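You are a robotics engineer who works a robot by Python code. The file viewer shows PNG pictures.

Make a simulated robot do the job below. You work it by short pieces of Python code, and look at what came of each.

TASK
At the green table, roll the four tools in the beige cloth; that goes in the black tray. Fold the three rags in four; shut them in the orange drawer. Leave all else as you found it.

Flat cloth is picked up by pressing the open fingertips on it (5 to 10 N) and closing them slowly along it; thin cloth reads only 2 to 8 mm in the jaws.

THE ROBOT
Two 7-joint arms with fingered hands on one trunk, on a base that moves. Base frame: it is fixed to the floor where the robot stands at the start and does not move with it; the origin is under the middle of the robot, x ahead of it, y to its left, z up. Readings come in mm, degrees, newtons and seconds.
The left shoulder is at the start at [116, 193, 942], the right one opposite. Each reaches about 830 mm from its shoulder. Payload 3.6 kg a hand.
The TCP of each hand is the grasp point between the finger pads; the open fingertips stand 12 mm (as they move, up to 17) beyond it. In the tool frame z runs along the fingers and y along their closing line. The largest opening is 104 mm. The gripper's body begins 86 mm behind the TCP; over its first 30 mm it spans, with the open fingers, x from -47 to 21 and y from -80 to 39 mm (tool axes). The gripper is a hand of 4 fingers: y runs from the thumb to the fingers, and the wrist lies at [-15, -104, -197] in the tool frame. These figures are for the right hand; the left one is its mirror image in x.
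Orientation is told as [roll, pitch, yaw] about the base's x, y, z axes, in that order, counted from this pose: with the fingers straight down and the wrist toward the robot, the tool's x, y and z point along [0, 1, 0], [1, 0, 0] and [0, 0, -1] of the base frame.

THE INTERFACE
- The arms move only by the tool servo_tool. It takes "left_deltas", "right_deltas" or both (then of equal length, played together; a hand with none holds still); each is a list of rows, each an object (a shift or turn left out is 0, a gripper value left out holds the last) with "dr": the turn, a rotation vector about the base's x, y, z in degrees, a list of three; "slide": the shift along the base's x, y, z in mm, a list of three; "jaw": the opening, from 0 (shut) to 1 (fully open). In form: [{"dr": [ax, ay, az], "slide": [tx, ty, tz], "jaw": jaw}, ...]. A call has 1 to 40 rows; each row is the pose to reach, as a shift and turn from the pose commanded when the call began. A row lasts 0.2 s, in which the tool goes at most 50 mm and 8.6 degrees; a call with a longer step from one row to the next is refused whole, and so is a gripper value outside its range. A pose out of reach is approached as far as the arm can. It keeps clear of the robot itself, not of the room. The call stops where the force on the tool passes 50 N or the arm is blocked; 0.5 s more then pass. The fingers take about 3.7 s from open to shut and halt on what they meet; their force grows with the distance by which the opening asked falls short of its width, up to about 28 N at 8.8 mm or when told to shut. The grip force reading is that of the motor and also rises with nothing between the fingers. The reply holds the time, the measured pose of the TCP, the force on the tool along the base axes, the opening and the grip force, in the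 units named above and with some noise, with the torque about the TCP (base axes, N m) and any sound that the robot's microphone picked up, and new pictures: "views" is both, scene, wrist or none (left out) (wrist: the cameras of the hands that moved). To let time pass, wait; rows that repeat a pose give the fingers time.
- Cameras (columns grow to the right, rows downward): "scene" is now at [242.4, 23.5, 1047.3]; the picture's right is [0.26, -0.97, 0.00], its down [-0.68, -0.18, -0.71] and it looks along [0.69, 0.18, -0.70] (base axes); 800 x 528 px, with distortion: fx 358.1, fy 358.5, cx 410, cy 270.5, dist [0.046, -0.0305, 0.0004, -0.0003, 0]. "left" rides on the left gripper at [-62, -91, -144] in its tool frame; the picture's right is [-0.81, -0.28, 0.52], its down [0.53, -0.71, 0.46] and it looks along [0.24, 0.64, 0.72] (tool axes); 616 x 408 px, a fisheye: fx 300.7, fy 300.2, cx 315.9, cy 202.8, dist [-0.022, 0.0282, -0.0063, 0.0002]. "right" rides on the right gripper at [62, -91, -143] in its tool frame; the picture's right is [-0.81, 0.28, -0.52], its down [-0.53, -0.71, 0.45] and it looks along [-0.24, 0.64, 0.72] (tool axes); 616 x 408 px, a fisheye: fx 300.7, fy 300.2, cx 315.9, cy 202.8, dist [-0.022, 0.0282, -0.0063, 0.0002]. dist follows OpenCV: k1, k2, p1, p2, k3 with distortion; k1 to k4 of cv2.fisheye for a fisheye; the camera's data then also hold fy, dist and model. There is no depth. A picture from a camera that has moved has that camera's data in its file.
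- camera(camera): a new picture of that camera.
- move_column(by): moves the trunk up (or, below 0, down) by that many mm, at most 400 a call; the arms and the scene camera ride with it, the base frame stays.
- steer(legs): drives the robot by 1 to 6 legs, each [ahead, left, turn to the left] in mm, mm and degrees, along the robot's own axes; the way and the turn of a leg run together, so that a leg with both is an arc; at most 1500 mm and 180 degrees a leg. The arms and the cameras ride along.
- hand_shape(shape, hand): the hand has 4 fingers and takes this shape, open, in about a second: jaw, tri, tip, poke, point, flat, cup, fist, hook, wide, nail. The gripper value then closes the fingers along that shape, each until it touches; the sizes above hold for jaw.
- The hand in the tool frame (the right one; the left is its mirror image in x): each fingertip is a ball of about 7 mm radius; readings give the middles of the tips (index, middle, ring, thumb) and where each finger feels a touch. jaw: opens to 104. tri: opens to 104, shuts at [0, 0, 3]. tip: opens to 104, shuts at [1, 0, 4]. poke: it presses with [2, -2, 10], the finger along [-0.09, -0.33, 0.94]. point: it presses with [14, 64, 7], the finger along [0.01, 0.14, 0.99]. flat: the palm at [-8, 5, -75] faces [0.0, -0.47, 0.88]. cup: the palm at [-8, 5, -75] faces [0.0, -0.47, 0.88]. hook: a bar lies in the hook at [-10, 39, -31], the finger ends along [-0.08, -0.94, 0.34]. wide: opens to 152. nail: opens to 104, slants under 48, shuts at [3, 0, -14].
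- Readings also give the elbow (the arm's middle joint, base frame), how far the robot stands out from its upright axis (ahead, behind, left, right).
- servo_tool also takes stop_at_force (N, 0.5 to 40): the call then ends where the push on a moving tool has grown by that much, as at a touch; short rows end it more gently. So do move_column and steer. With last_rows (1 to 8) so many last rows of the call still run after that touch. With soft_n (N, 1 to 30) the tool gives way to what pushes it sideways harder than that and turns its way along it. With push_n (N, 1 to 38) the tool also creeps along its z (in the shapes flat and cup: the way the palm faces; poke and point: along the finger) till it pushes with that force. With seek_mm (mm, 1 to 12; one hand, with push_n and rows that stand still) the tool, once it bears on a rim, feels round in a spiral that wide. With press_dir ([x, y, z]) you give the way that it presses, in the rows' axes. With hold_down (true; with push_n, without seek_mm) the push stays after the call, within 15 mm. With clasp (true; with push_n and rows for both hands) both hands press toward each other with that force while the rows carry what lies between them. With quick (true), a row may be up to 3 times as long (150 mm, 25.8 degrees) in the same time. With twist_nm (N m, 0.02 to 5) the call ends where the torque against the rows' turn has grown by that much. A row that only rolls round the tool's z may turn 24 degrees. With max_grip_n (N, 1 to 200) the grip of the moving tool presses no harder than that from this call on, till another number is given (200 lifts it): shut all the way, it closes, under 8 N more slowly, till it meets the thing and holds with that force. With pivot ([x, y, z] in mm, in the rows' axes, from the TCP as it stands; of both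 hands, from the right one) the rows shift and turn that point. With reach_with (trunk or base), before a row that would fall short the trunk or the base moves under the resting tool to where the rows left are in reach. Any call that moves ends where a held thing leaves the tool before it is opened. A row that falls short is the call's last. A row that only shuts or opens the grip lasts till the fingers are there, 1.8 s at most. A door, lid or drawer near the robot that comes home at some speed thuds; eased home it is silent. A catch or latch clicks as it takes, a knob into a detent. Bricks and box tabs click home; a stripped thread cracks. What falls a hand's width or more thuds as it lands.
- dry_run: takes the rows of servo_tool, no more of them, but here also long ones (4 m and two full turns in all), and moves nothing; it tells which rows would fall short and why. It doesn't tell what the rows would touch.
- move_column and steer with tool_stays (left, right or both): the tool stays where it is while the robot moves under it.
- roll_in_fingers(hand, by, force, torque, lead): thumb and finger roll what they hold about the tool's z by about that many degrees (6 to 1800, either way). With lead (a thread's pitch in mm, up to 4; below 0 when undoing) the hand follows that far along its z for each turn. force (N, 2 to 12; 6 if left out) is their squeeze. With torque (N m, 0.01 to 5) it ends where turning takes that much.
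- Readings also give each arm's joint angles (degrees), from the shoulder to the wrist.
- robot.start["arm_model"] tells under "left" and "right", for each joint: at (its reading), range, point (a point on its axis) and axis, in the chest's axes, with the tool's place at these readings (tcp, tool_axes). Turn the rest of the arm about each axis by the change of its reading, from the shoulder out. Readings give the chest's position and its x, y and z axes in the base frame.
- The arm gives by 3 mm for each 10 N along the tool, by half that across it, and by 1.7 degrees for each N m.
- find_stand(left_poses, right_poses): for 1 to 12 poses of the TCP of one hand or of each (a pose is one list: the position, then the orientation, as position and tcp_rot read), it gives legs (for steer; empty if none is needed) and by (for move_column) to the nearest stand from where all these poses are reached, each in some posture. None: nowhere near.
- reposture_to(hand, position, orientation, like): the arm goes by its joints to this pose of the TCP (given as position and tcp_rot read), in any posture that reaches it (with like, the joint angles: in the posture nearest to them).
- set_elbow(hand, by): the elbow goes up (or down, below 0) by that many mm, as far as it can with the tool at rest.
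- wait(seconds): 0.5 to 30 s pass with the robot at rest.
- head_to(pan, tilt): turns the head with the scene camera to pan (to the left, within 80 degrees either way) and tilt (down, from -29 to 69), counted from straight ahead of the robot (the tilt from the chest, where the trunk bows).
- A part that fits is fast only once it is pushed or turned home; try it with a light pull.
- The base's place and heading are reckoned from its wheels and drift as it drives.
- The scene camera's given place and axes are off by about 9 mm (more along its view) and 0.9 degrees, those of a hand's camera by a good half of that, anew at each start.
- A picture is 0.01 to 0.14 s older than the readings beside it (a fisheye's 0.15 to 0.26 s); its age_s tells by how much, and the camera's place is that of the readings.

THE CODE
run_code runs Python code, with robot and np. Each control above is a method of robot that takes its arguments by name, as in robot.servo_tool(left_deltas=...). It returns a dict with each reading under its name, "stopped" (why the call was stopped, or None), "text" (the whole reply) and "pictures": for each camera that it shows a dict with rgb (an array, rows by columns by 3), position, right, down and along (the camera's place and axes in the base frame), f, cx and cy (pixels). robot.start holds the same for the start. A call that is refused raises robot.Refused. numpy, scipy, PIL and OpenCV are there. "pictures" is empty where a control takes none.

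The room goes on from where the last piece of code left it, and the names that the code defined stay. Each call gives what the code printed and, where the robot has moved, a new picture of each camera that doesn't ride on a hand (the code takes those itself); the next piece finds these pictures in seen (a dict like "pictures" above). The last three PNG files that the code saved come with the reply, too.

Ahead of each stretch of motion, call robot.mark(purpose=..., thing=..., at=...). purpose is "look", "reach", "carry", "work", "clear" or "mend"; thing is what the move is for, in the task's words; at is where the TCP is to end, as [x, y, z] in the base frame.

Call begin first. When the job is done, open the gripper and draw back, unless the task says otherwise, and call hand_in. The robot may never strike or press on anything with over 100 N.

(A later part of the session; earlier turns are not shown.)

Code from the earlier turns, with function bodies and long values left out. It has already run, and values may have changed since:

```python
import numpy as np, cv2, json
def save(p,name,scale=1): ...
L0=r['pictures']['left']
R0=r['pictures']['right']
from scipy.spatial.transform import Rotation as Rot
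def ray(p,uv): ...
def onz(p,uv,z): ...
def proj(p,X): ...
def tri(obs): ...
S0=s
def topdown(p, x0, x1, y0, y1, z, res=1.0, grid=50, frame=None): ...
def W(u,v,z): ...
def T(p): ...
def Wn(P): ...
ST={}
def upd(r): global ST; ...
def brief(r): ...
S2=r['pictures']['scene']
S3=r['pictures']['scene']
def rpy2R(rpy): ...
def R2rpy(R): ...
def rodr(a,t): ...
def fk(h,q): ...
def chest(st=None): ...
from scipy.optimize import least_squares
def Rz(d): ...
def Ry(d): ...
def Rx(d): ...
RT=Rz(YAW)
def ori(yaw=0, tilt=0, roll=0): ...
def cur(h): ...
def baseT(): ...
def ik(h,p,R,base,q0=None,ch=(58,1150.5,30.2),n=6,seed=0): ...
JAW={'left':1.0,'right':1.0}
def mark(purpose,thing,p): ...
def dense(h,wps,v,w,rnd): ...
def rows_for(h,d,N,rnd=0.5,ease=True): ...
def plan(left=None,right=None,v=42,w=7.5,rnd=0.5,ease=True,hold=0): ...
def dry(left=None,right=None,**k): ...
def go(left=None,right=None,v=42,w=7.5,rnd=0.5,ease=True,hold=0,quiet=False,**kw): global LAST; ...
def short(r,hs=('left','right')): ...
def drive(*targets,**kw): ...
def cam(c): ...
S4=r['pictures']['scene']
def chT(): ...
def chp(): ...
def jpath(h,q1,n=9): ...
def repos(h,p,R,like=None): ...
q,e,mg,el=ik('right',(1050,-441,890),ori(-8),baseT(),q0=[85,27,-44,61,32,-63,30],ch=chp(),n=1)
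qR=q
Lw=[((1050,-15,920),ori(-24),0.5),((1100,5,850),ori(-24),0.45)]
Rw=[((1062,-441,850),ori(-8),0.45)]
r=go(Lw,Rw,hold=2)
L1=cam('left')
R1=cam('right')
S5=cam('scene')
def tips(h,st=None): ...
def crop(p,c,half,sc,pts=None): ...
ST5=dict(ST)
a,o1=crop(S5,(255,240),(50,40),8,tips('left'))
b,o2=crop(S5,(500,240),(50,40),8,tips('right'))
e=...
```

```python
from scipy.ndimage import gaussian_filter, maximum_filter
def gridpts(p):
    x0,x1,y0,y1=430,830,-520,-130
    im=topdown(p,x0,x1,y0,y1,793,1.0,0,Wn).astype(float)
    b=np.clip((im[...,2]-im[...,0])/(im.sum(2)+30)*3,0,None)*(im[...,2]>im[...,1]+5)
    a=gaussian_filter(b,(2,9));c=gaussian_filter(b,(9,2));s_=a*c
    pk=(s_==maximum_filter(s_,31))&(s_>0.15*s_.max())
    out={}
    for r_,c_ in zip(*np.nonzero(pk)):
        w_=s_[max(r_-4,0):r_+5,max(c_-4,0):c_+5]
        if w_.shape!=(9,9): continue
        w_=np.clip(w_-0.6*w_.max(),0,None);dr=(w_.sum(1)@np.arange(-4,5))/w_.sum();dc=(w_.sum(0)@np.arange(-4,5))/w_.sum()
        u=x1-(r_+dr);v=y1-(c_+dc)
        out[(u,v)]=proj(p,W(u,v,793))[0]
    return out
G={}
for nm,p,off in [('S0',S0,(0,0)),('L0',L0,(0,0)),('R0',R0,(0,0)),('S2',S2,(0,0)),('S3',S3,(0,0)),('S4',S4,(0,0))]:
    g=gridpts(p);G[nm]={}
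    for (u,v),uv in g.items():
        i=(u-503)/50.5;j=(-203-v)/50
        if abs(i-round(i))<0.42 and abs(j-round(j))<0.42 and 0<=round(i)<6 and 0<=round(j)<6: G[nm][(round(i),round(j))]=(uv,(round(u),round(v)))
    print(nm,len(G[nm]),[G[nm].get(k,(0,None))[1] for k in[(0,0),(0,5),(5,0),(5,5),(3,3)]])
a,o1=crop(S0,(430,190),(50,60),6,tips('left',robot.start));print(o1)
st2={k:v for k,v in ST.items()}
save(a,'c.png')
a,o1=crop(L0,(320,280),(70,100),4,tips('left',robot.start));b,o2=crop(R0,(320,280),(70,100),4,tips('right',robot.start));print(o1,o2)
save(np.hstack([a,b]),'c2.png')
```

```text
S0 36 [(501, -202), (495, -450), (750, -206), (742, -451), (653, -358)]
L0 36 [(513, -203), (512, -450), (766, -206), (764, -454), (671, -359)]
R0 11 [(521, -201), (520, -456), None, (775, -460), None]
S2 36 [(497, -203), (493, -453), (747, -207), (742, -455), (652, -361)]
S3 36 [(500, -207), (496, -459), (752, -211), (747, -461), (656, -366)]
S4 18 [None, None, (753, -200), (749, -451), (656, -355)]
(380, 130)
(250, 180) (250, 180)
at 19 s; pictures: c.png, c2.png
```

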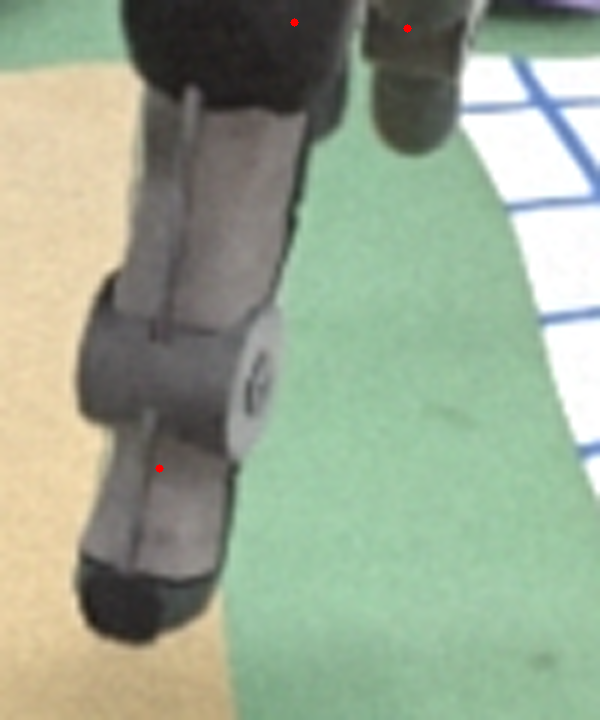

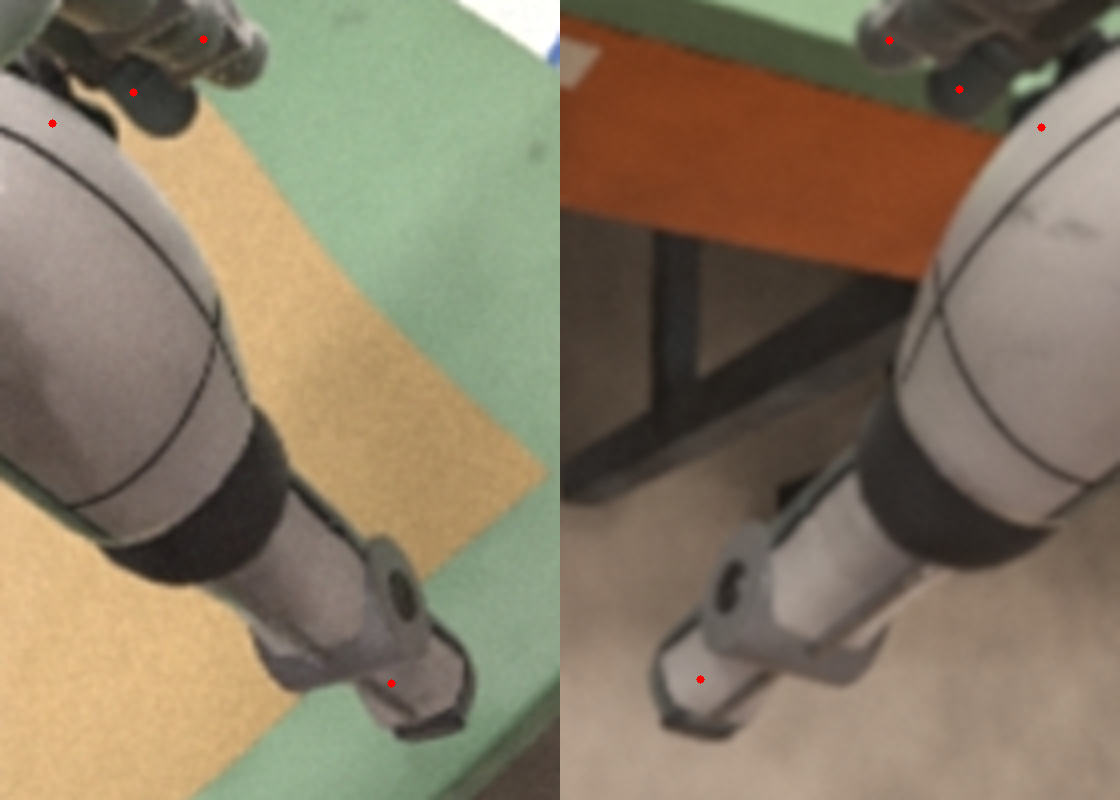

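```python
def px(o,sc,xy): return np.array([o[0]+xy[0]/sc-0.5,o[1]+xy[1]/sc-0.5])
def corr(p,x):
    M=np.array([p['right'],p['down'],p['along']]).T
    U,_,V=np.linalg.svd(M);M=U@V
    M2=M@Rot.from_rotvec(np.radians(x[3:6])).as_matrix()
    q=dict(p);q['position']=p['position']+M@x[:3];q['right'],q['down'],q['along']=M2.T;return q
TL0=tips('left',robot.start);TR0=tips('right',robot.start);TL5=tips('left',ST5);TR5=tips('right',ST5)
KOBS=[('scene',S0,TL0[0],px((380,130),6,(415,112)),.7),('scene',S0,TL0[3],px((380,130),6,(150,575)),1.2),
 ('left',L1,TL5[0],px((260,200),5,(298,116)),1),('left',L1,TL5[1],px((260,200),5,(205,178)),1),('left',L1,TL5[3],px((260,200),5,(415,543)),2.5),
 ('right',R1,TR5[0],px((220,190),5,(506,153)),1),('right',R1,TR5[1],px((220,190),5,(603,208)),1),('right',R1,TR5[3],px((220,190),5,(400,562)),2.5),
 ('left',L0,TL0[0],px((250,180),4,(235,55)),1.5),('left',L0,TL0[1],px((250,180),4,(163,102)),1),('left',L0,TL0[3],px((250,180),4,(425,692)),1.5),
 ('right',R0,TR0[0],px((250,180),4,(328,42)),1.5),('right',R0,TR0[1],px((250,180),4,(400,87)),1),('right',R0,TR0[3],px((250,180),4,(142,688)),1.5)]
for i,xy in enumerate([(512,326),(452,312),(396,285),(322,482)]): KOBS.append(('scene',S5,TL5[i],px((205,200),8,xy),.6))
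KOBS+=[('scene',S5,TR5[0],px((450,200),8,(348,328)),.6),('scene',S5,TR5[3],px((450,200),8,(410,488)),.7)]
IM=dict(S0=('scene',S0,0),L0=('left',L0,0),R0=('right',R0,0),S2=('scene',S2,1),S3=('scene',S3,1),S4=('scene',S4,2))
keys=[(i,j) for i in range(6) for j in range(6)]
FREE=[[('left',L1,px((260,200),5,(698,152))),('scene',S5,px((205,200),8,(668,528)))],
      [('right',R1,px((220,190),5,(98,122))),('scene',S5,px((450,200),8,(136,464)))],
      [('right',R1,np.array([894.5/2,634/2])),('scene',S4,np.array([585,255.5]))]]
def unpack(x): return dict(scene=x[0:6],left=x[6:12],right=x[12:18]),x[18],x[19:25].reshape(2,3),x[25:97].reshape(36,2),x[97:].reshape(-1,2)
def resid(x):
    C,zt,B,Pg,Pf=unpack(x);out=[]
    for c,p,X,uv,sg in KOBS: out+=list((proj(corr(p,C[c]),X)[0]-uv)/sg)
    for nm,(c,p,b) in IM.items():
        ks=[k for k in keys if k in G[nm]]
        X=np.array([[*Pg[keys.index(k)],zt+1.5] for k in ks])
        if b: X=(X-[600,0,0])@Rz(B[b-1][2]).T+[600+B[b-1][0],B[b-1][1],0]
        out+=list(((proj(corr(p,C[c]),Wn(X))-np.array([G[nm][k][0] for k in ks]))/0.6).ravel())
    for f,P in zip(FREE,Pf):
        for c,p,uv in f: out+=list((proj(corr(p,C[c]),W(P[0],P[1],zt+7))[0]-uv)/1.0)
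    out+=list(C['scene']/[6,6,8,.6,.6,.6])+list(C['left']/[3.5,3.5,5,.4,.4,.4])+list(C['right']/[3.5,3.5,5,.4,.4,.4])+list((B/[8,8,.6]).ravel())
    return np.array(out)
x0=np.r_[np.zeros(18),793,np.zeros(6),np.array([[505+50.5*i,-203-50*j] for i,j in keys]).ravel(),[1092,-46,1098,-395,1075,-635]]
o=least_squares(resid,x0,loss='soft_l1');CAL,zt,B,Pg,Pf=unpack(o.x)
print(CAL,zt,B,Pf,Pg[[0,5,30,35]],np.sqrt(np.mean(o.fun**2)));print(o.fun[:40].round(1))
```

```text
{'scene': array([ 0.39, -9.86,  7.11,  0.6 ,  0.05, -0.67]), 'left': array([-6.72, -2.9 , -5.33,  0.07,  0.45, -0.22]), 'right': array([ 0.34,  0.64, -2.31,  0.22, -0.08, -0.03])} 799.5379026500666 [[-1.04  0.52  0.1 ]
 [ 2.44  0.75 -0.14]] [[1095.34  -45.19]
 [1093.76 -392.86]
 [1077.81 -629.74]] [[ 513.58 -202.57]
 [ 512.71 -452.47]
 [ 765.19 -205.72]
 [ 764.73 -455.34]] 0.34785637636975236
[ 0.1 -1.   0.9 -0.4  1.   0.3 -0.6 -0.3 -0.6 -0.3  1.  -1.  -0.8  0.4  0.5  0.7 -0.4  0.5 -0.1  1.6  0.2 -1.4  0.1  0.  -0.6  1.  -0.2 -2.7  0.8  1.   0.8  0.6 -0.9
  0.1  0.5 -0.9 -0.6 -0.1 -1.3  0. ]
at 19 s; pictures: none, as the robot has not moved
```

```python
ZT=799.5
def cam(c): return corr(robot.camera(camera=c)['pictures'][c],CAL[c])
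def TD(p,u0,u1,v0,v1,z=None,res=1.0,grid=50): return topdown(p,u0,u1,v0,v1,ZT if z is None else z,res,grid,Wn)
L1c=corr(L1,CAL['left']);R1c=corr(R1,CAL['right']);S4c=corr(S4,CAL['scene'])
a=T(onz(L1c,[px((260,200),5,(698,152)),px((260,200),5,(255,393))],ZT+6));b=T(onz(R1c,[px((220,190),5,(98,122)),px((220,190),5,(585,404))],ZT+6))
print(a,b)
da=(a[1]-a[0])/np.linalg.norm(a[1]-a[0]);db=(b[1]-b[0])/np.linalg.norm(b[1]-b[0])
ga=a[0]+58*da;gb=b[0]+58*db;ya=-np.degrees(np.arctan(da[0]/da[1]));yb=-np.degrees(np.arctan(db[0]/db[1]));print(ga,ya,gb,yb)
save(TD(S4c,800,1200,-800,150,ZT+6,0.7),'t0.png')
dry([((ga[0],ga[1],825),ori(ya),0.4),((ga[0],ga[1],809),None,None)],[((gb[0],gb[1],825),ori(yb),0.4),((gb[0],gb[1],809),None,None)],v=10)
```

```text
[[1095.81  -45.48  805.5 ]
 [1130.68   26.34  805.5 ]] [[1094.48 -392.91  805.5 ]
 [1083.69 -482.08  805.5 ]]
[1121.15    6.7   805.5 ] -25.898335550829568 [1087.51 -450.49  805.5 ] -6.901715104951069
rows 7 left hand would fall short: row 4, 5, 6, 7 (row 4: the arm is stretched; short by 7.0 mm and 0.0 degrees; the last pose is in reach with the trunk moved by -50.0 mm; with reach_with the robot looks for a place from which the rows are in reach)
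left fingertips at the last pose, as now bent (base frame): [[1077.0, 390.0, 805.0], [1078.0, 407.0, 805.0], [1081.0, 423.0, 809.0], [1017.0, 402.0, 806.0]]
right fingertips at the last pose, as now bent (base frame): [[1204.0, -28.0, 805.0], [1208.0, -44.0, 805.0], [1212.0, -60.0, 809.0], [1146.0, -48.0, 806.0]]
at 19 s; pictures: scene, t0.png
```

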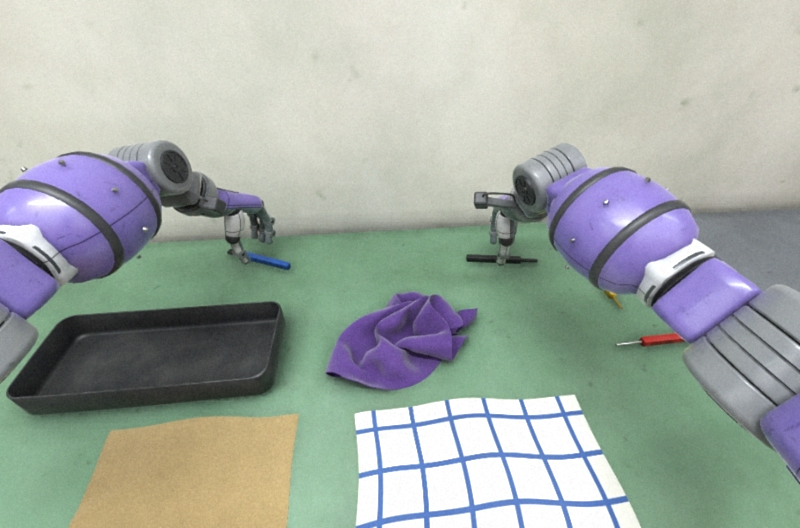

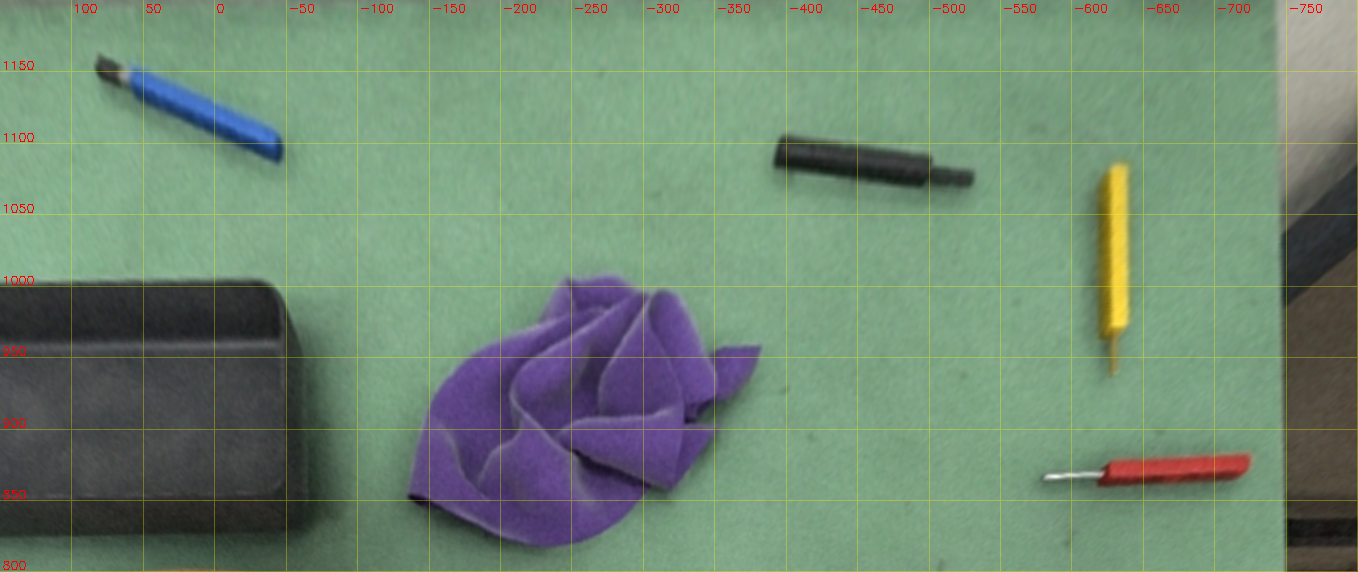

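```python
Lw=[((ga[0],ga[1],825),ori(ya,4),0.35),((ga[0],ga[1],817),None,None)];Rw=[((gb[0],gb[1],825),ori(yb),0.35),((gb[0],gb[1],817),None,None)]
r=dry(Lw+[((ga[0],ga[1],808),None,None)],Rw,v=15)
if 'short' not in r['text']:
    mark('reach','blue brush and black tool',(ga[0],ga[1],812))
    go(Lw,Rw,v=15)
    go(right=[((gb[0],gb[1],806),None,None)],v=2,ease=False,stop_at_force=2)
    print(T(tips('right')))
```

```text
rows 5 left hand would fall short: row 4, 5 (row 4: the arm is stretched; short by 6.0 mm and 0.0 degrees; the last pose is in reach with the trunk moved by -50.0 mm; with reach_with the robot looks for a place from which the rows are in reach)
left fingertips at the last pose, as now bent (base frame): [[1077.0, 390.0, 806.0], [1078.0, 407.0, 806.0], [1081.0, 423.0, 810.0], [1017.0, 402.0, 803.0]]
right fingertips at the last pose, as now bent (base frame): [[1204.0, -28.0, 813.0], [1208.0, -44.0, 813.0], [1212.0, -60.0, 817.0], [1146.0, -48.0, 814.0]]
at 19 s; pictures: scene
```

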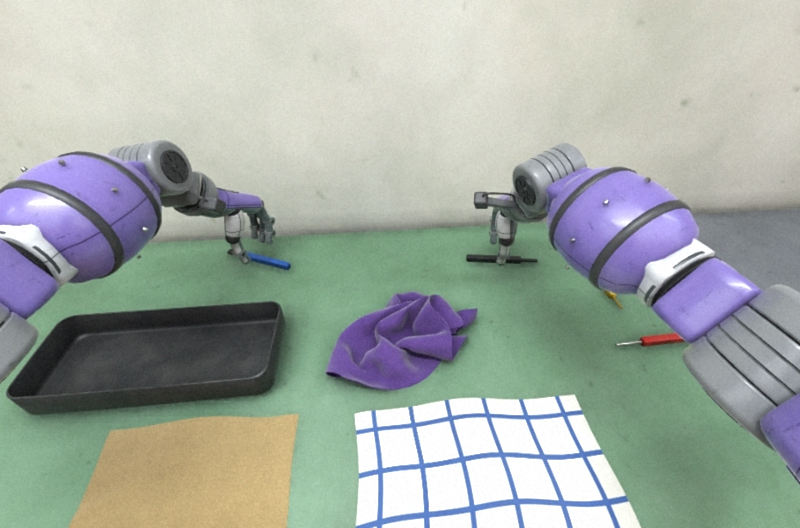

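```python
Lw=[((ga[0],ga[1],855),ori(ya,2),0.35)];Rw=[((gb[0],gb[1],855),ori(yb),0.35)]
r=dry(Lw,Rw,v=15)
if 'short' not in r['text']:
    mark('reach','blue brush and black tool',(ga[0],ga[1],812))
    go(Lw,Rw,v=15)
    r=upd(robot.move_column(by=-37));short(r);print(chp())
    dry([((ga[0],ga[1],808),None,None)],[((gb[0],gb[1],806),None,None)])
```

```text
rows 2 every row is in reach
left fingertips at the last pose, as now bent (base frame): [[1077.0, 390.0, 852.0], [1078.0, 407.0, 852.0], [1081.0, 423.0, 856.0], [1017.0, 402.0, 851.0]]
right fingertips at the last pose, as now bent (base frame): [[1204.0, -28.0, 851.0], [1208.0, -44.0, 851.0], [1212.0, -60.0, 855.0], [1146.0, -48.0, 852.0]]
t20.0 left p[1120.4    7.3  854.8] rpy[ -0.1  -1.7 -25.7] F[-0.2  0.2 -0.1] w33.1 g0.1 q[107  20 -58  14  82 -52 -36]
t20.0 right p[1087.3 -449.7  855.4] rpy[ 0.2  0.3 -7. ] F[-0.3 -0.1  0. ] w33.8 g0.0 q[102  12 -54  34  42 -57  20]
   | left joints allow a turn about the tool's z of: [0.0, 0.0]
   | right joints allow a turn about the tool's z of: [30.0, -20.0]
t21.1 left p[1121.5    7.1  818.4] rpy[  0.   -1.7 -25.6] F[-0.1 -0.1 -0.3] w37.1 g0.0 q[102  20 -24  26  49 -59 -33]
t21.1 right p[1087.5 -449.9  818.6] rpy[ 0.1  0.2 -7. ] F[-0.1 -0.1 -0.6] w35.3 g0.0 q[ 97   8 -29  39  22 -63  14]
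(68.66187780289862, 1115.6, 32.36425896050174)
rows 1 every row is in reach
left fingertips at the last pose, as now bent (base frame): [[1072.0, 390.0, 804.0], [1073.0, 407.0, 804.0], [1076.0, 423.0, 808.0], [1021.0, 401.0, 804.0]]
right fingertips at the last pose, as now bent (base frame): [[1199.0, -30.0, 801.0], [1204.0, -46.0, 801.0], [1208.0, -61.0, 805.0], [1151.0, -48.0, 803.0]]
at 21 s; pictures: scene
```

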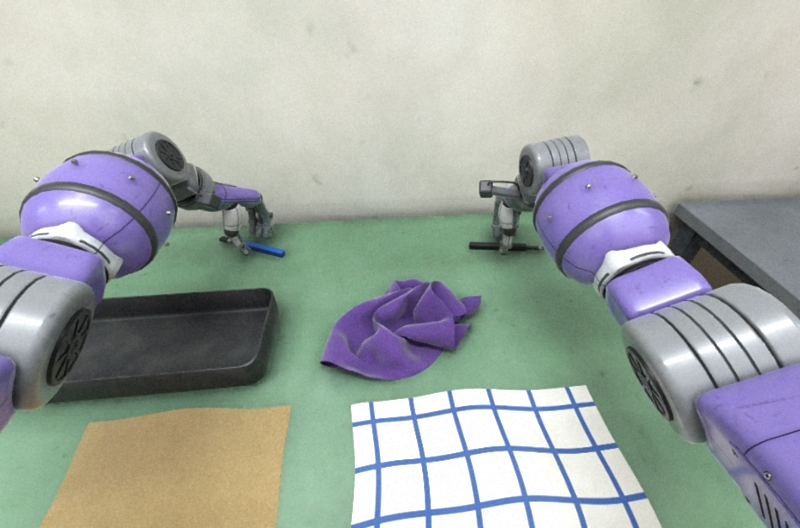

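```python
r=go([((ga[0],ga[1],806),None,None)],[((gb[0],gb[1],806),None,None)],v=1.5,ease=False,stop_at_force=2)
print(T(tips('left')),T(tips('right')))
a=cam('left');b=cam('right')
save(np.hstack([crop(a,(340,270),(80,70),5)[0],crop(b,(300,260),(80,70),5)[0]]),'c.png')
```

```text
t22.6 left p[1120.7    6.2  814. ] rpy[  0.   -1.6 -25.7] F[0.  0.1 0.2] w37.4 g0.1 q[101  20 -24  25  49 -59 -33]
t22.6 right p[1086.9 -450.3  813.1] rpy[ 0.1  0.2 -7. ] F[-0.3  0.   0.3] w36.0 g0.0 q[ 97   8 -29  38  22 -62  14]
   | left joints allow a turn about the tool's z of: [0.0, -70.0]
   | right joints allow a turn about the tool's z of: [30.0, -20.0]
   | stopped in row 5 (left hand): the force on the tool changed by as much as was asked; the commanded pose now lies on the row's line, as far along as the tool got
   stopped: stopped in row 5 (left hand): the force on the tool changed by as much as was asked; the commanded pose now lies on the row's line, as far along as the tool got
[[1140.77   -9.89  810.  ]
 [1148.1     5.12  810.2 ]
 [1155.85   19.92  815.02]
 [1097.12   17.34  810.87]] [[1112.73 -446.98  809.52]
 [1110.88 -463.68  808.99]
 [1109.77 -480.18  813.36]
 [1061.17 -446.8   810.09]]
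at 23 s; pictures: scene, c.png
```

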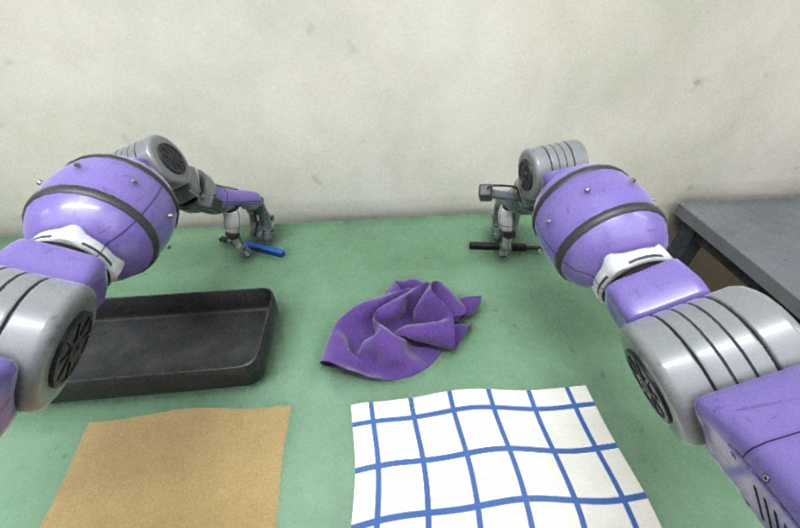

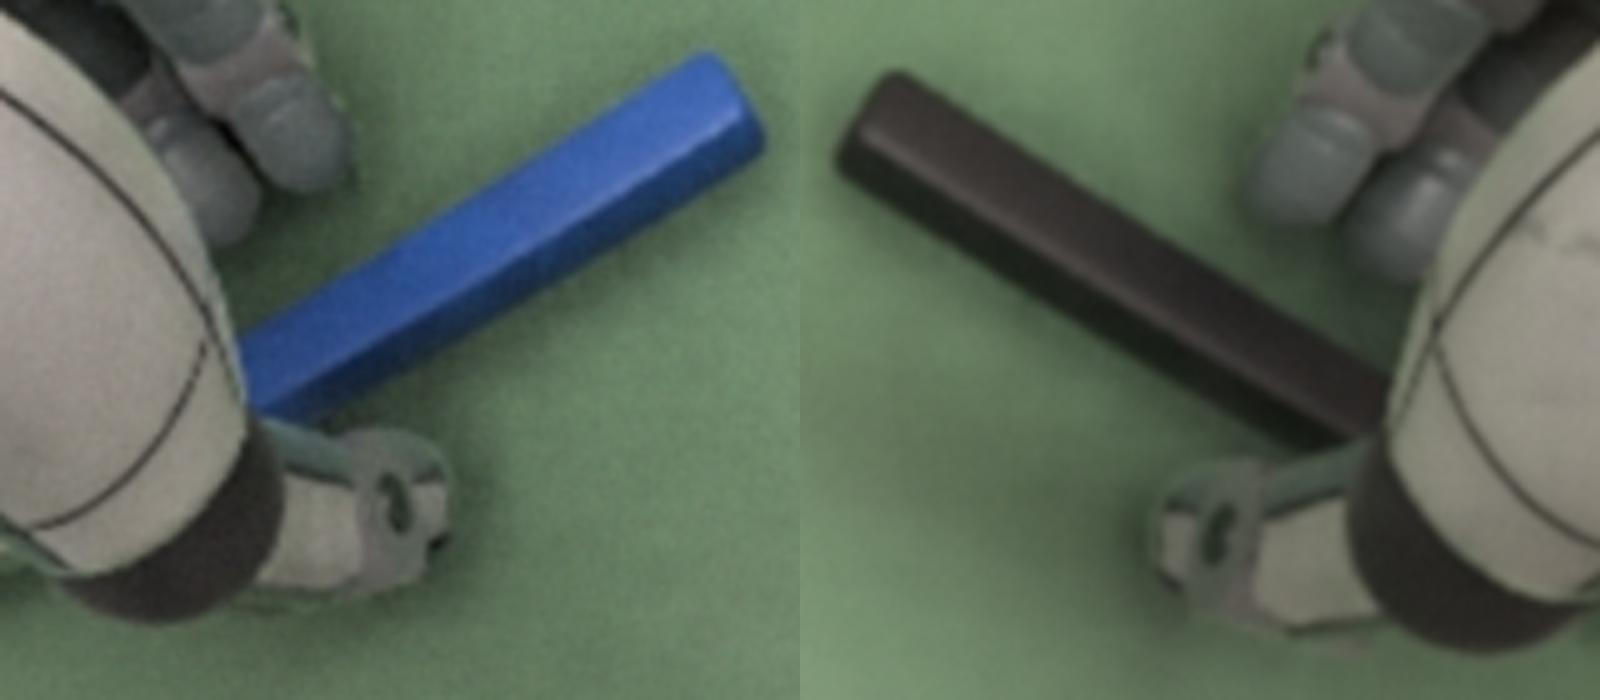

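```python
ZT=801.0
def grip(left=None,right=None,n=1,**kw):
    a={h+'_deltas':[{'jaw':float(j)} for _ in range(n)] for h,j in(('left',left),('right',right)) if j is not None}
    r=upd(robot.servo_tool(**a,**kw))
    for k in a: JAW[k[:-7]]=a[k][-1]['jaw']
    short(r,[k[:-7] for k in a]); return r
r=grip(0,0,n=2,max_grip_n=12)
print(r['left_fingertips'],r['right_fingertips'])
mark('carry','blue brush and black tool',(1090,0,900))
pl,_=cur('left');pr,_=cur('right')
go([(pl+[0,0,20],None,None,12),((1080,5,900),None,None)],[(pr+[0,0,20],None,None,12),((1050,-440,900),None,None)],v=35)
a=cam('left');b=cam('right')
save(np.hstack([crop(a,(340,270),(80,70),5)[0],crop(b,(300,260),(80,70),5)[0]]),'c.png')
```

```text
t24.8 left p[1120.7    6.2  814.3] rpy[ -0.1  -1.7 -25.7] F[0.  0.1 0.7] w5.4 g11.7 q[101  20 -24  25  49 -59 -33]
t24.8 right p[1087.  -450.3  813.5] rpy[ 0.1  0.2 -7. ] F[-0.2 -0.   0.9] w3.6 g12.1 q[ 97   8 -29  38  22 -62  14]
   | left_touch: [[-5.6, 5.2, 3.9], [10.6, 3.1, 3.4], [27.4, 2.1, 1.4], [-0.1, -7.1, 2.2]]
   | right_touch: [[6.0, 2.6, 5.1], [-10.1, 0.9, 3.9], [-27.0, -1.9, 1.0], [0.4, -9.9, 3.0]]
   | left joints allow a turn about the tool's z of: [0.0, -70.0]
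   | right joints allow a turn about the tool's z of: [30.0, -20.0]
[[-6.3, 8.5, 4.9], [10.9, 8.3, 4.1], [28.2, 5.9, 0.5], [-0.7, -13.1, 2.5]] [[6.1, 6.6, 5.5], [-10.4, 5.3, 4.6], [-27.3, 3.8, 0.9], [1.4, -15.4, 2.6]]
t26.3 left p[1079.7    5.7  899.2] rpy[  0.   -1.7 -25.5] F[-0.1  0.1 -0.1] w5.0 g12.3 q[ 94  29 -23  60  48 -77 -15]
t26.3 right p[1050.2 -440.5  899.2] rpy[ 0.1  0.2 -7.1] F[-0.  -0.4 -0.1] w4.3 g11.9 q[ 95  13 -27  64  22 -83  19]
   | left_touch: [[-6.7, 5.2, 4.0], [11.6, 3.4, 3.0], [27.1, 2.1, 1.5], [-0.4, -9.0, 3.1]]
   | right_touch: [[5.8, 2.1, 4.3], [-10.8, 0.8, 2.9], [-26.8, -1.5, 1.7], [0.5, -9.5, 3.0]]
   | left joints allow a turn about the tool's z of: [30.0, -100.0]
   | right joints allow a turn about the tool's z of: [60.0, -50.0]
at 26 s; pictures: scene, c.png
```

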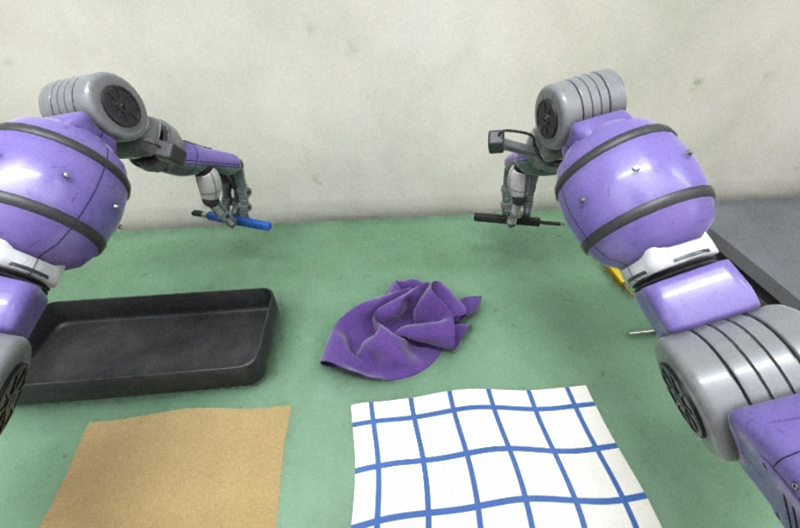

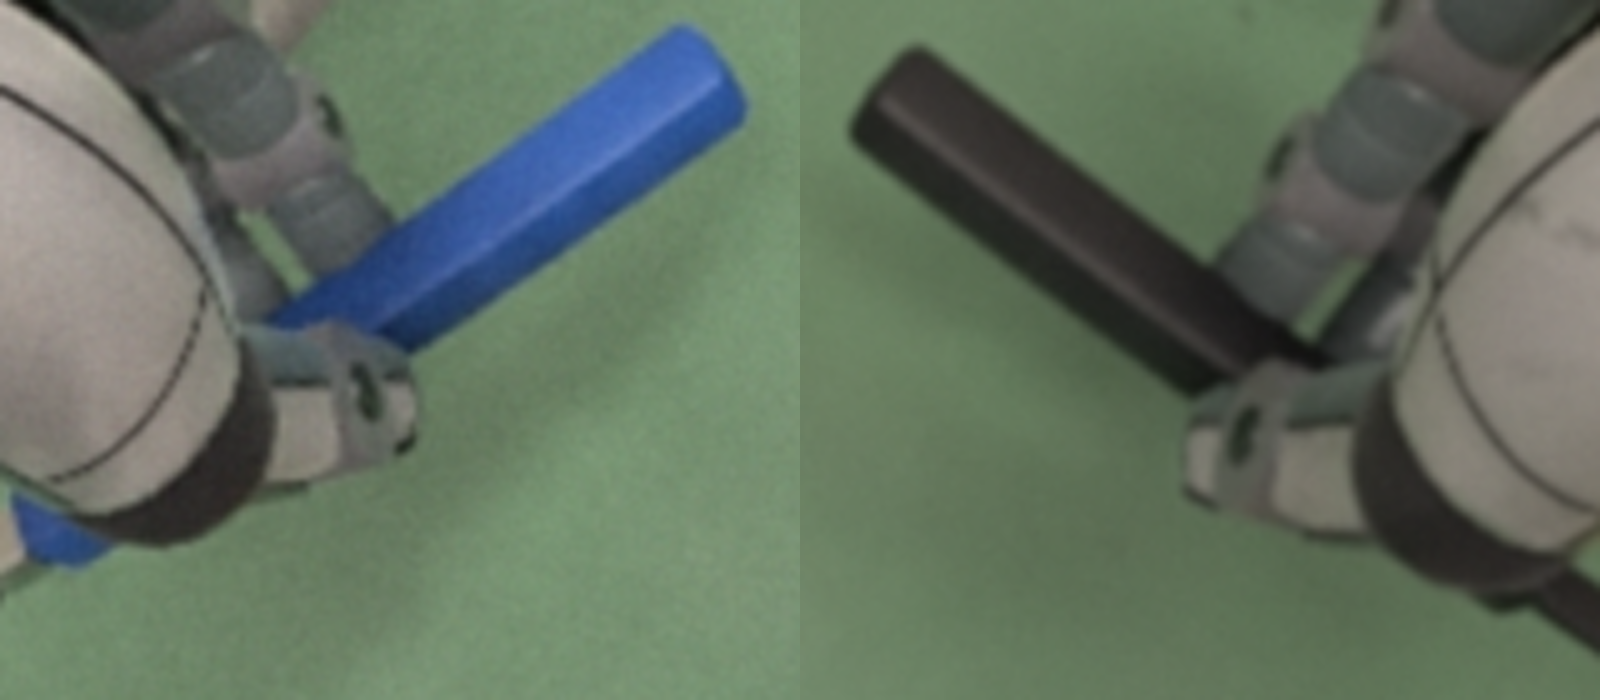

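```python
S3c=corr(S3,CAL['scene']);S2c=corr(S2,CAL['scene'])
print(T(onz(S2c,[(325,281),(482,284.5),(350,151),(468,152),(400,306.5)],ZT+1)))
poses=[('left',(570,15,815),ori(0)),('right',(598,15,815),ori(0)),('right',(505,-60,815),ori(0)),('left',(505,90,815),ori(0)),('right',(620,-60,830),ori(0,-40)),('right',(780,-60,815),ori(0)),('right',(480,-60,830),ori(0,35)),('right',(590,15,825),ori(0,30)),('right',(560,15,825),ori(0,-45))]
for base in [(40,15,0),(100,15,0),(160,15,0)]:
    print(base)
    for h,p,R in poses:
        q,e,mg,el=ik(h,p,R,base,ch=chp(),n=2); print('  ',h,p,q.round(),round(e,1),round(mg),el.round())
```

```text
[[ 483.93  126.95  802.  ]
 [ 483.03 -101.42  802.  ]
 [ 788.69  125.37  802.  ]
 [ 792.14 -104.32  802.  ]
 [ 443.66   16.4   802.  ]]
(40, 15, 0)
   left (570, 15, 815) [104.  25. -86. 110.  36. -87.  84.] 0.1 28 [ 406.  313. 1013.]
   right (598, 15, 815) [112.  24. -94. 103.  41. -79.  86.] 0.0 36 [ 418. -277. 1049.]
   right (505, -60, 815) [111.  41. -97. 130.  36. -86.  94.] 0.1 14 [ 374. -361. 1049.]
   left (505, 90, 815) [107.  41. -94. 130.  35. -87.  91.] 0.1 14 [ 370.  392. 1037.]
   right (620, -60, 830) [120.  17. -98.  58.  94. -84.  41.] 0.0 31 [ 432. -240. 1088.]
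   right (780, -60, 815) [ 99.  10. -56.  51.  33. -65.  35.] 0.0 33 [ 419. -208.  998.]
   right (480, -60, 830) [  78.   42.  -94.  141.  -29. -100.   88.] 0.1 3 [ 304. -364.  927.]
   right (590, 15, 825) [ 85.  26. -83. 117. -11. -90.  83.] 0.0 25 [ 362. -286.  930.]
   right (560, 15, 825) [ 120.   12. -100.   66.   99.  -84.   53.] 0.0 31 [ 437. -213. 1089.]
(100, 15, 0)
   left (570, 15, 815) [ 114.   25. -100.  122.   40.  -89.  101.] 0.0 22 [ 476.  316. 1056.]
   right (598, 15, 815) [103.  26. -87. 116.  35. -92.  88.] 0.1 23 [ 463. -288. 1010.]
   right (505, -60, 815) [ 116.   40. -107.  141.   35.  -91.  107.] 0.1 3 [ 441. -356. 1069.]
   left (505, 90, 815) [ 113.   40. -104.  141.   34.  -92.  105.] 0.1 3 [ 437.  389. 1058.]
   right (620, -60, 830) [121.  26. -99.  81.  93. -82.  54.] 0.0 33 [ 478. -290. 1095.]
   right (780, -60, 815) [ 93.  20. -59.  76.  32. -75.  46.] 0.0 40 [ 457. -261.  972.]
   right (480, -60, 830) [  79.   35. -109.  144.  -41. -115.   91.] 15.2 0 [ 377. -336.  914.]
   right (590, 15, 825) [  85.   26.  -90.  127.  -14. -100.   87.] 0.0 15 [ 420. -288.  929.]
   right (560, 15, 825) [ 121.   19. -100.   86.   97.  -82.   66.] 0.0 33 [ 490. -250. 1093.]
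(160, 15, 0)
   left (570, 15, 815) [ 123.   21. -111.  132.   42.  -91.  117.] 0.0 12 [ 547.  295. 1097.]
   right (598, 15, 815) [ 116.   24. -104.  127.   40.  -91.  108.] 0.0 17 [ 539. -280. 1068.]
   right (505, -60, 815) [ 128.   27. -120.  144.   43.  -91.  124.] 27.3 0 [ 535. -297. 1118.]
   left (505, 90, 815) [ 122.   30. -115.  144.   41.  -95.  120.] 27.3 0 [ 530.  339. 1091.]
   right (620, -60, 830) [122.  33. -99.  98.  91. -82.  65.] 0.0 33 [ 524. -322. 1097.]
   right (780, -60, 815) [ 95.  29. -68.  94.  35. -79.  59.] 0.0 36 [ 504. -306.  982.]
   right (480, -60, 830) [-26.  -7. -31. 144. -75. -20.  46.] 27.0 0 [  -4. -123.  924.]
   right (590, 15, 825) [  86.   24.  -99.  135.  -18. -112.   91.] 0.1 3 [ 482. -277.  925.]
   right (560, 15, 825) [ 121.   23. -101.  102.   95.  -81.   78.] 0.0 34 [ 544. -272. 1093.]
at 26 s; pictures: none, as the robot has not moved
```

```python
mark('carry','blue brush and black tool',(575,15,830))
r=drive((60,15,0))
r=upd(robot.head_to(pan=0,tilt=45)); S6=corr(r['pictures']['scene'],CAL['scene'])
save(TD(S6,400,1000,-300,350,res=0.6),'t0.png')
```

```text
base [62.22 15.07  0.2 ]
t29.0 left p[773.3 299.9 899.5] rpy[  0.   -1.7 -19.6] F[-0.2  0.2 -0.1] w5.0 g11.9 q[ 94  29 -23  60  48 -77 -15]
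t29.0 right p[ 790.2 -146.2  899.9] rpy[ 0.1  0.2 -1. ] F[ 0.1  0.1 -0.2] w4.3 g11.9 q[ 95  13 -27  64  22 -83  19]
   | left_touch: [[-6.1, 5.1, 4.1], [11.5, 3.1, 3.1], [27.6, 2.3, 1.6], [0.2, -7.8, 3.2]]
   | right_touch: [[6.1, 2.0, 4.4], [-10.2, 2.0, 3.6], [-27.1, -1.1, 0.8], [-1.2, -9.9, 2.9]]
at 30 s; pictures: scene, t0.png
```

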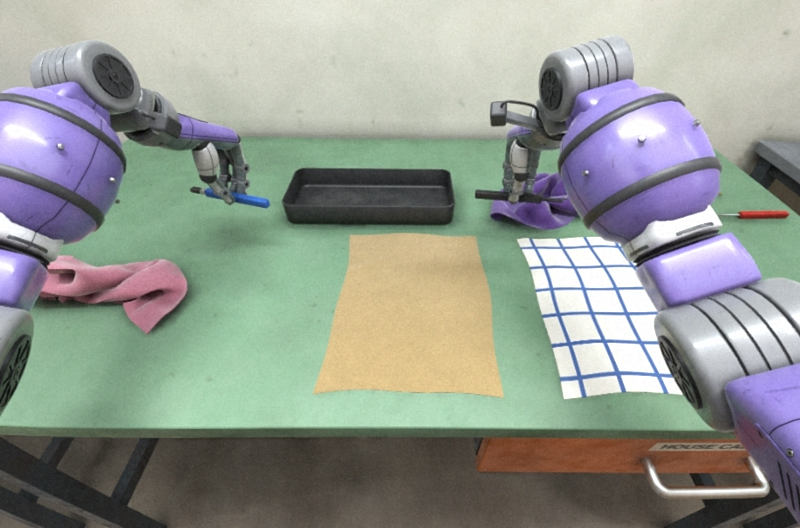

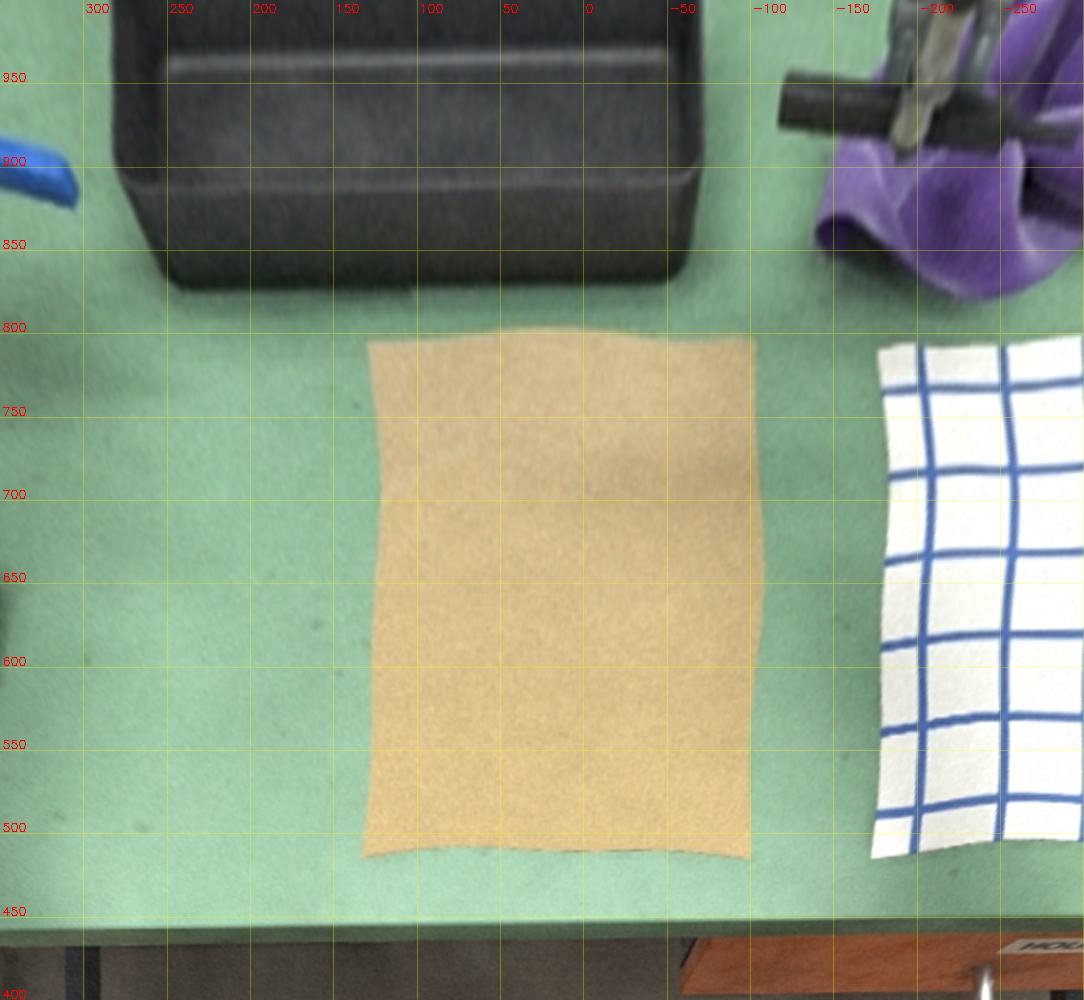

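```python
Lw=[((600,30,870),ori(-5.2,1.7),None),((577.5,5,835),None,None,25),((577.5,5,816.5),None,None,8)]
Rw=[((680,-170,890),ori(5.7),None)]
r=dry(Lw,Rw)
if 'short' not in r['text']:
    mark('carry','blue brush',(577.5,5,816.5))
    go(Lw,Rw)
    a=cam('left');save(crop(a,(340,270),(160,120),3)[0],'c.png')
```

```text
rows 13 every row is in reach
left fingertips at the last pose, as now bent (base frame): [[549.0, 203.0, 813.0], [545.0, 218.0, 814.0], [539.0, 236.0, 817.0], [526.0, 203.0, 813.0]]
right fingertips at the last pose, as now bent (base frame): [[701.0, 87.0, 885.0], [708.0, 73.0, 886.0], [713.0, 55.0, 890.0], [683.0, 72.0, 887.0]]
t32.9 left p[577.4   4.8 816.5] rpy[ 0.  -1.6 -5.2] F[-0.1  0.1 -0.1] w5.0 g11.6 q[  71   13  -50  113   10 -100   49]
t32.9 right p[ 679.7 -170.9  889.8] rpy[-0.1  0.3  5.4] F[ 0.5 -0.1 -0.1] w4.0 g12.0 q[ 77  25 -22 100  29 -96  20]
   | left_touch: [[-6.8, 3.9, 3.4], [9.8, 2.6, 3.5], [27.4, 2.2, 1.1], [0.0, -9.3, 2.9]]
   | right_touch: [[5.4, 3.5, 3.7], [-10.3, 1.2, 4.2], [-26.7, -0.8, -0.6], [-0.3, -10.2, 3.5]]
   | left joints allow a turn about the tool's z of: [220.0, -30.0]
   | right joints allow a turn about the tool's z of: [50.0, -110.0]
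at 33 s; pictures: scene, c.png
```

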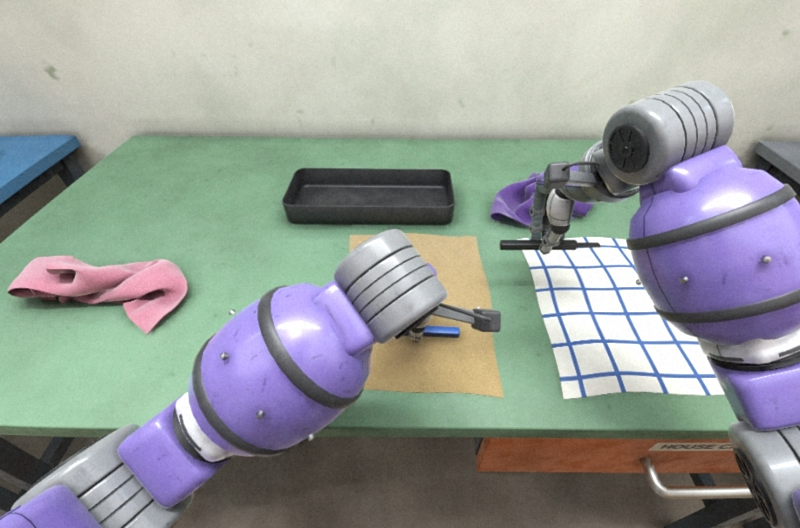

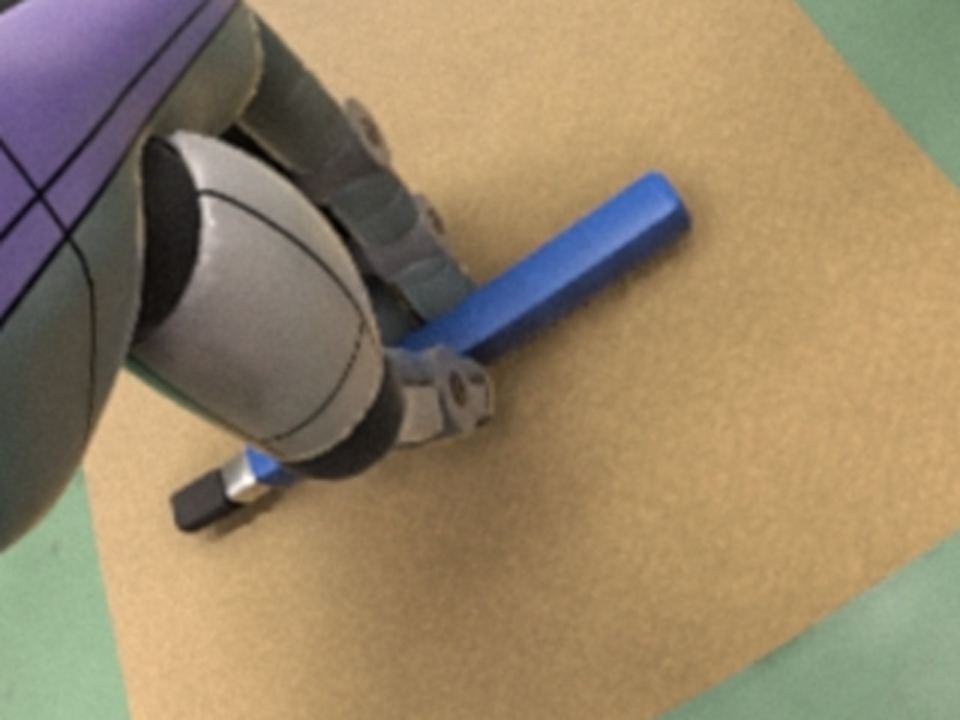

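```python
mark('clear','blue brush',(640,230,900))
grip(left=0.24)
go([((577.5,5,850),None,0.3,20),((620,200,900),ori(-25),0.35)],v=45)
mark('carry','black tool',(608,19,816.5))
go(right=[((615,0,870),ori(5.7),None),((608,19,835),None,None,25),((608,19,816.5),None,None,8)])
a=cam('right');save(crop(a,(290,270),(160,120),3)[0],'c.png');save(TD(a,470,700,-120,150,ZT+8,0.35,25),'t0.png')
```

```text
t34.3 left p[577.4   4.8 816.7] rpy[ 0.  -1.6 -5.2] F[-0.1  0.1  0. ] w23.0 g0.1 q[  71   13  -50  113   10 -100   49]
   | right_touch: [[6.0, 2.9, 4.3], [-9.0, 1.0, 3.2], [-26.4, 0.4, -0.3], [-1.9, -10.7, 3.1]]
   | left joints allow a turn about the tool's z of: [220.0, -30.0]
t36.5 left p[620.5 200.1 900.1] rpy[ -0.4   0.  -25. ] F[-0.1  0.   0. ] w36.0 g0.2 q[ 74  38 -24 110  52 -91  12]
   | right_touch: [[6.6, 2.7, 4.3], [-11.4, 1.6, 3.6], [-26.5, 0.2, 0.3], [-0.5, -10.4, 2.8]]
   | left joints allow a turn about the tool's z of: [170.0, -170.0]
t38.7 right p[608.3  19.2 816.1] rpy[-0.1 -0.2  5.9] F[ 0.2 -0.2  0.2] w4.3 g12.1 q[ 73  13 -48 106  14 -96  46]
   | right_touch: [[5.8, 2.3, 4.5], [-10.9, 0.4, 3.6], [-27.3, -0.2, 1.0], [-1.3, -10.2, 3.2]]
   | right joints allow a turn about the tool's z of: [60.0, -160.0]
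at 39 s; pictures: scene, c.png, t0.png
```

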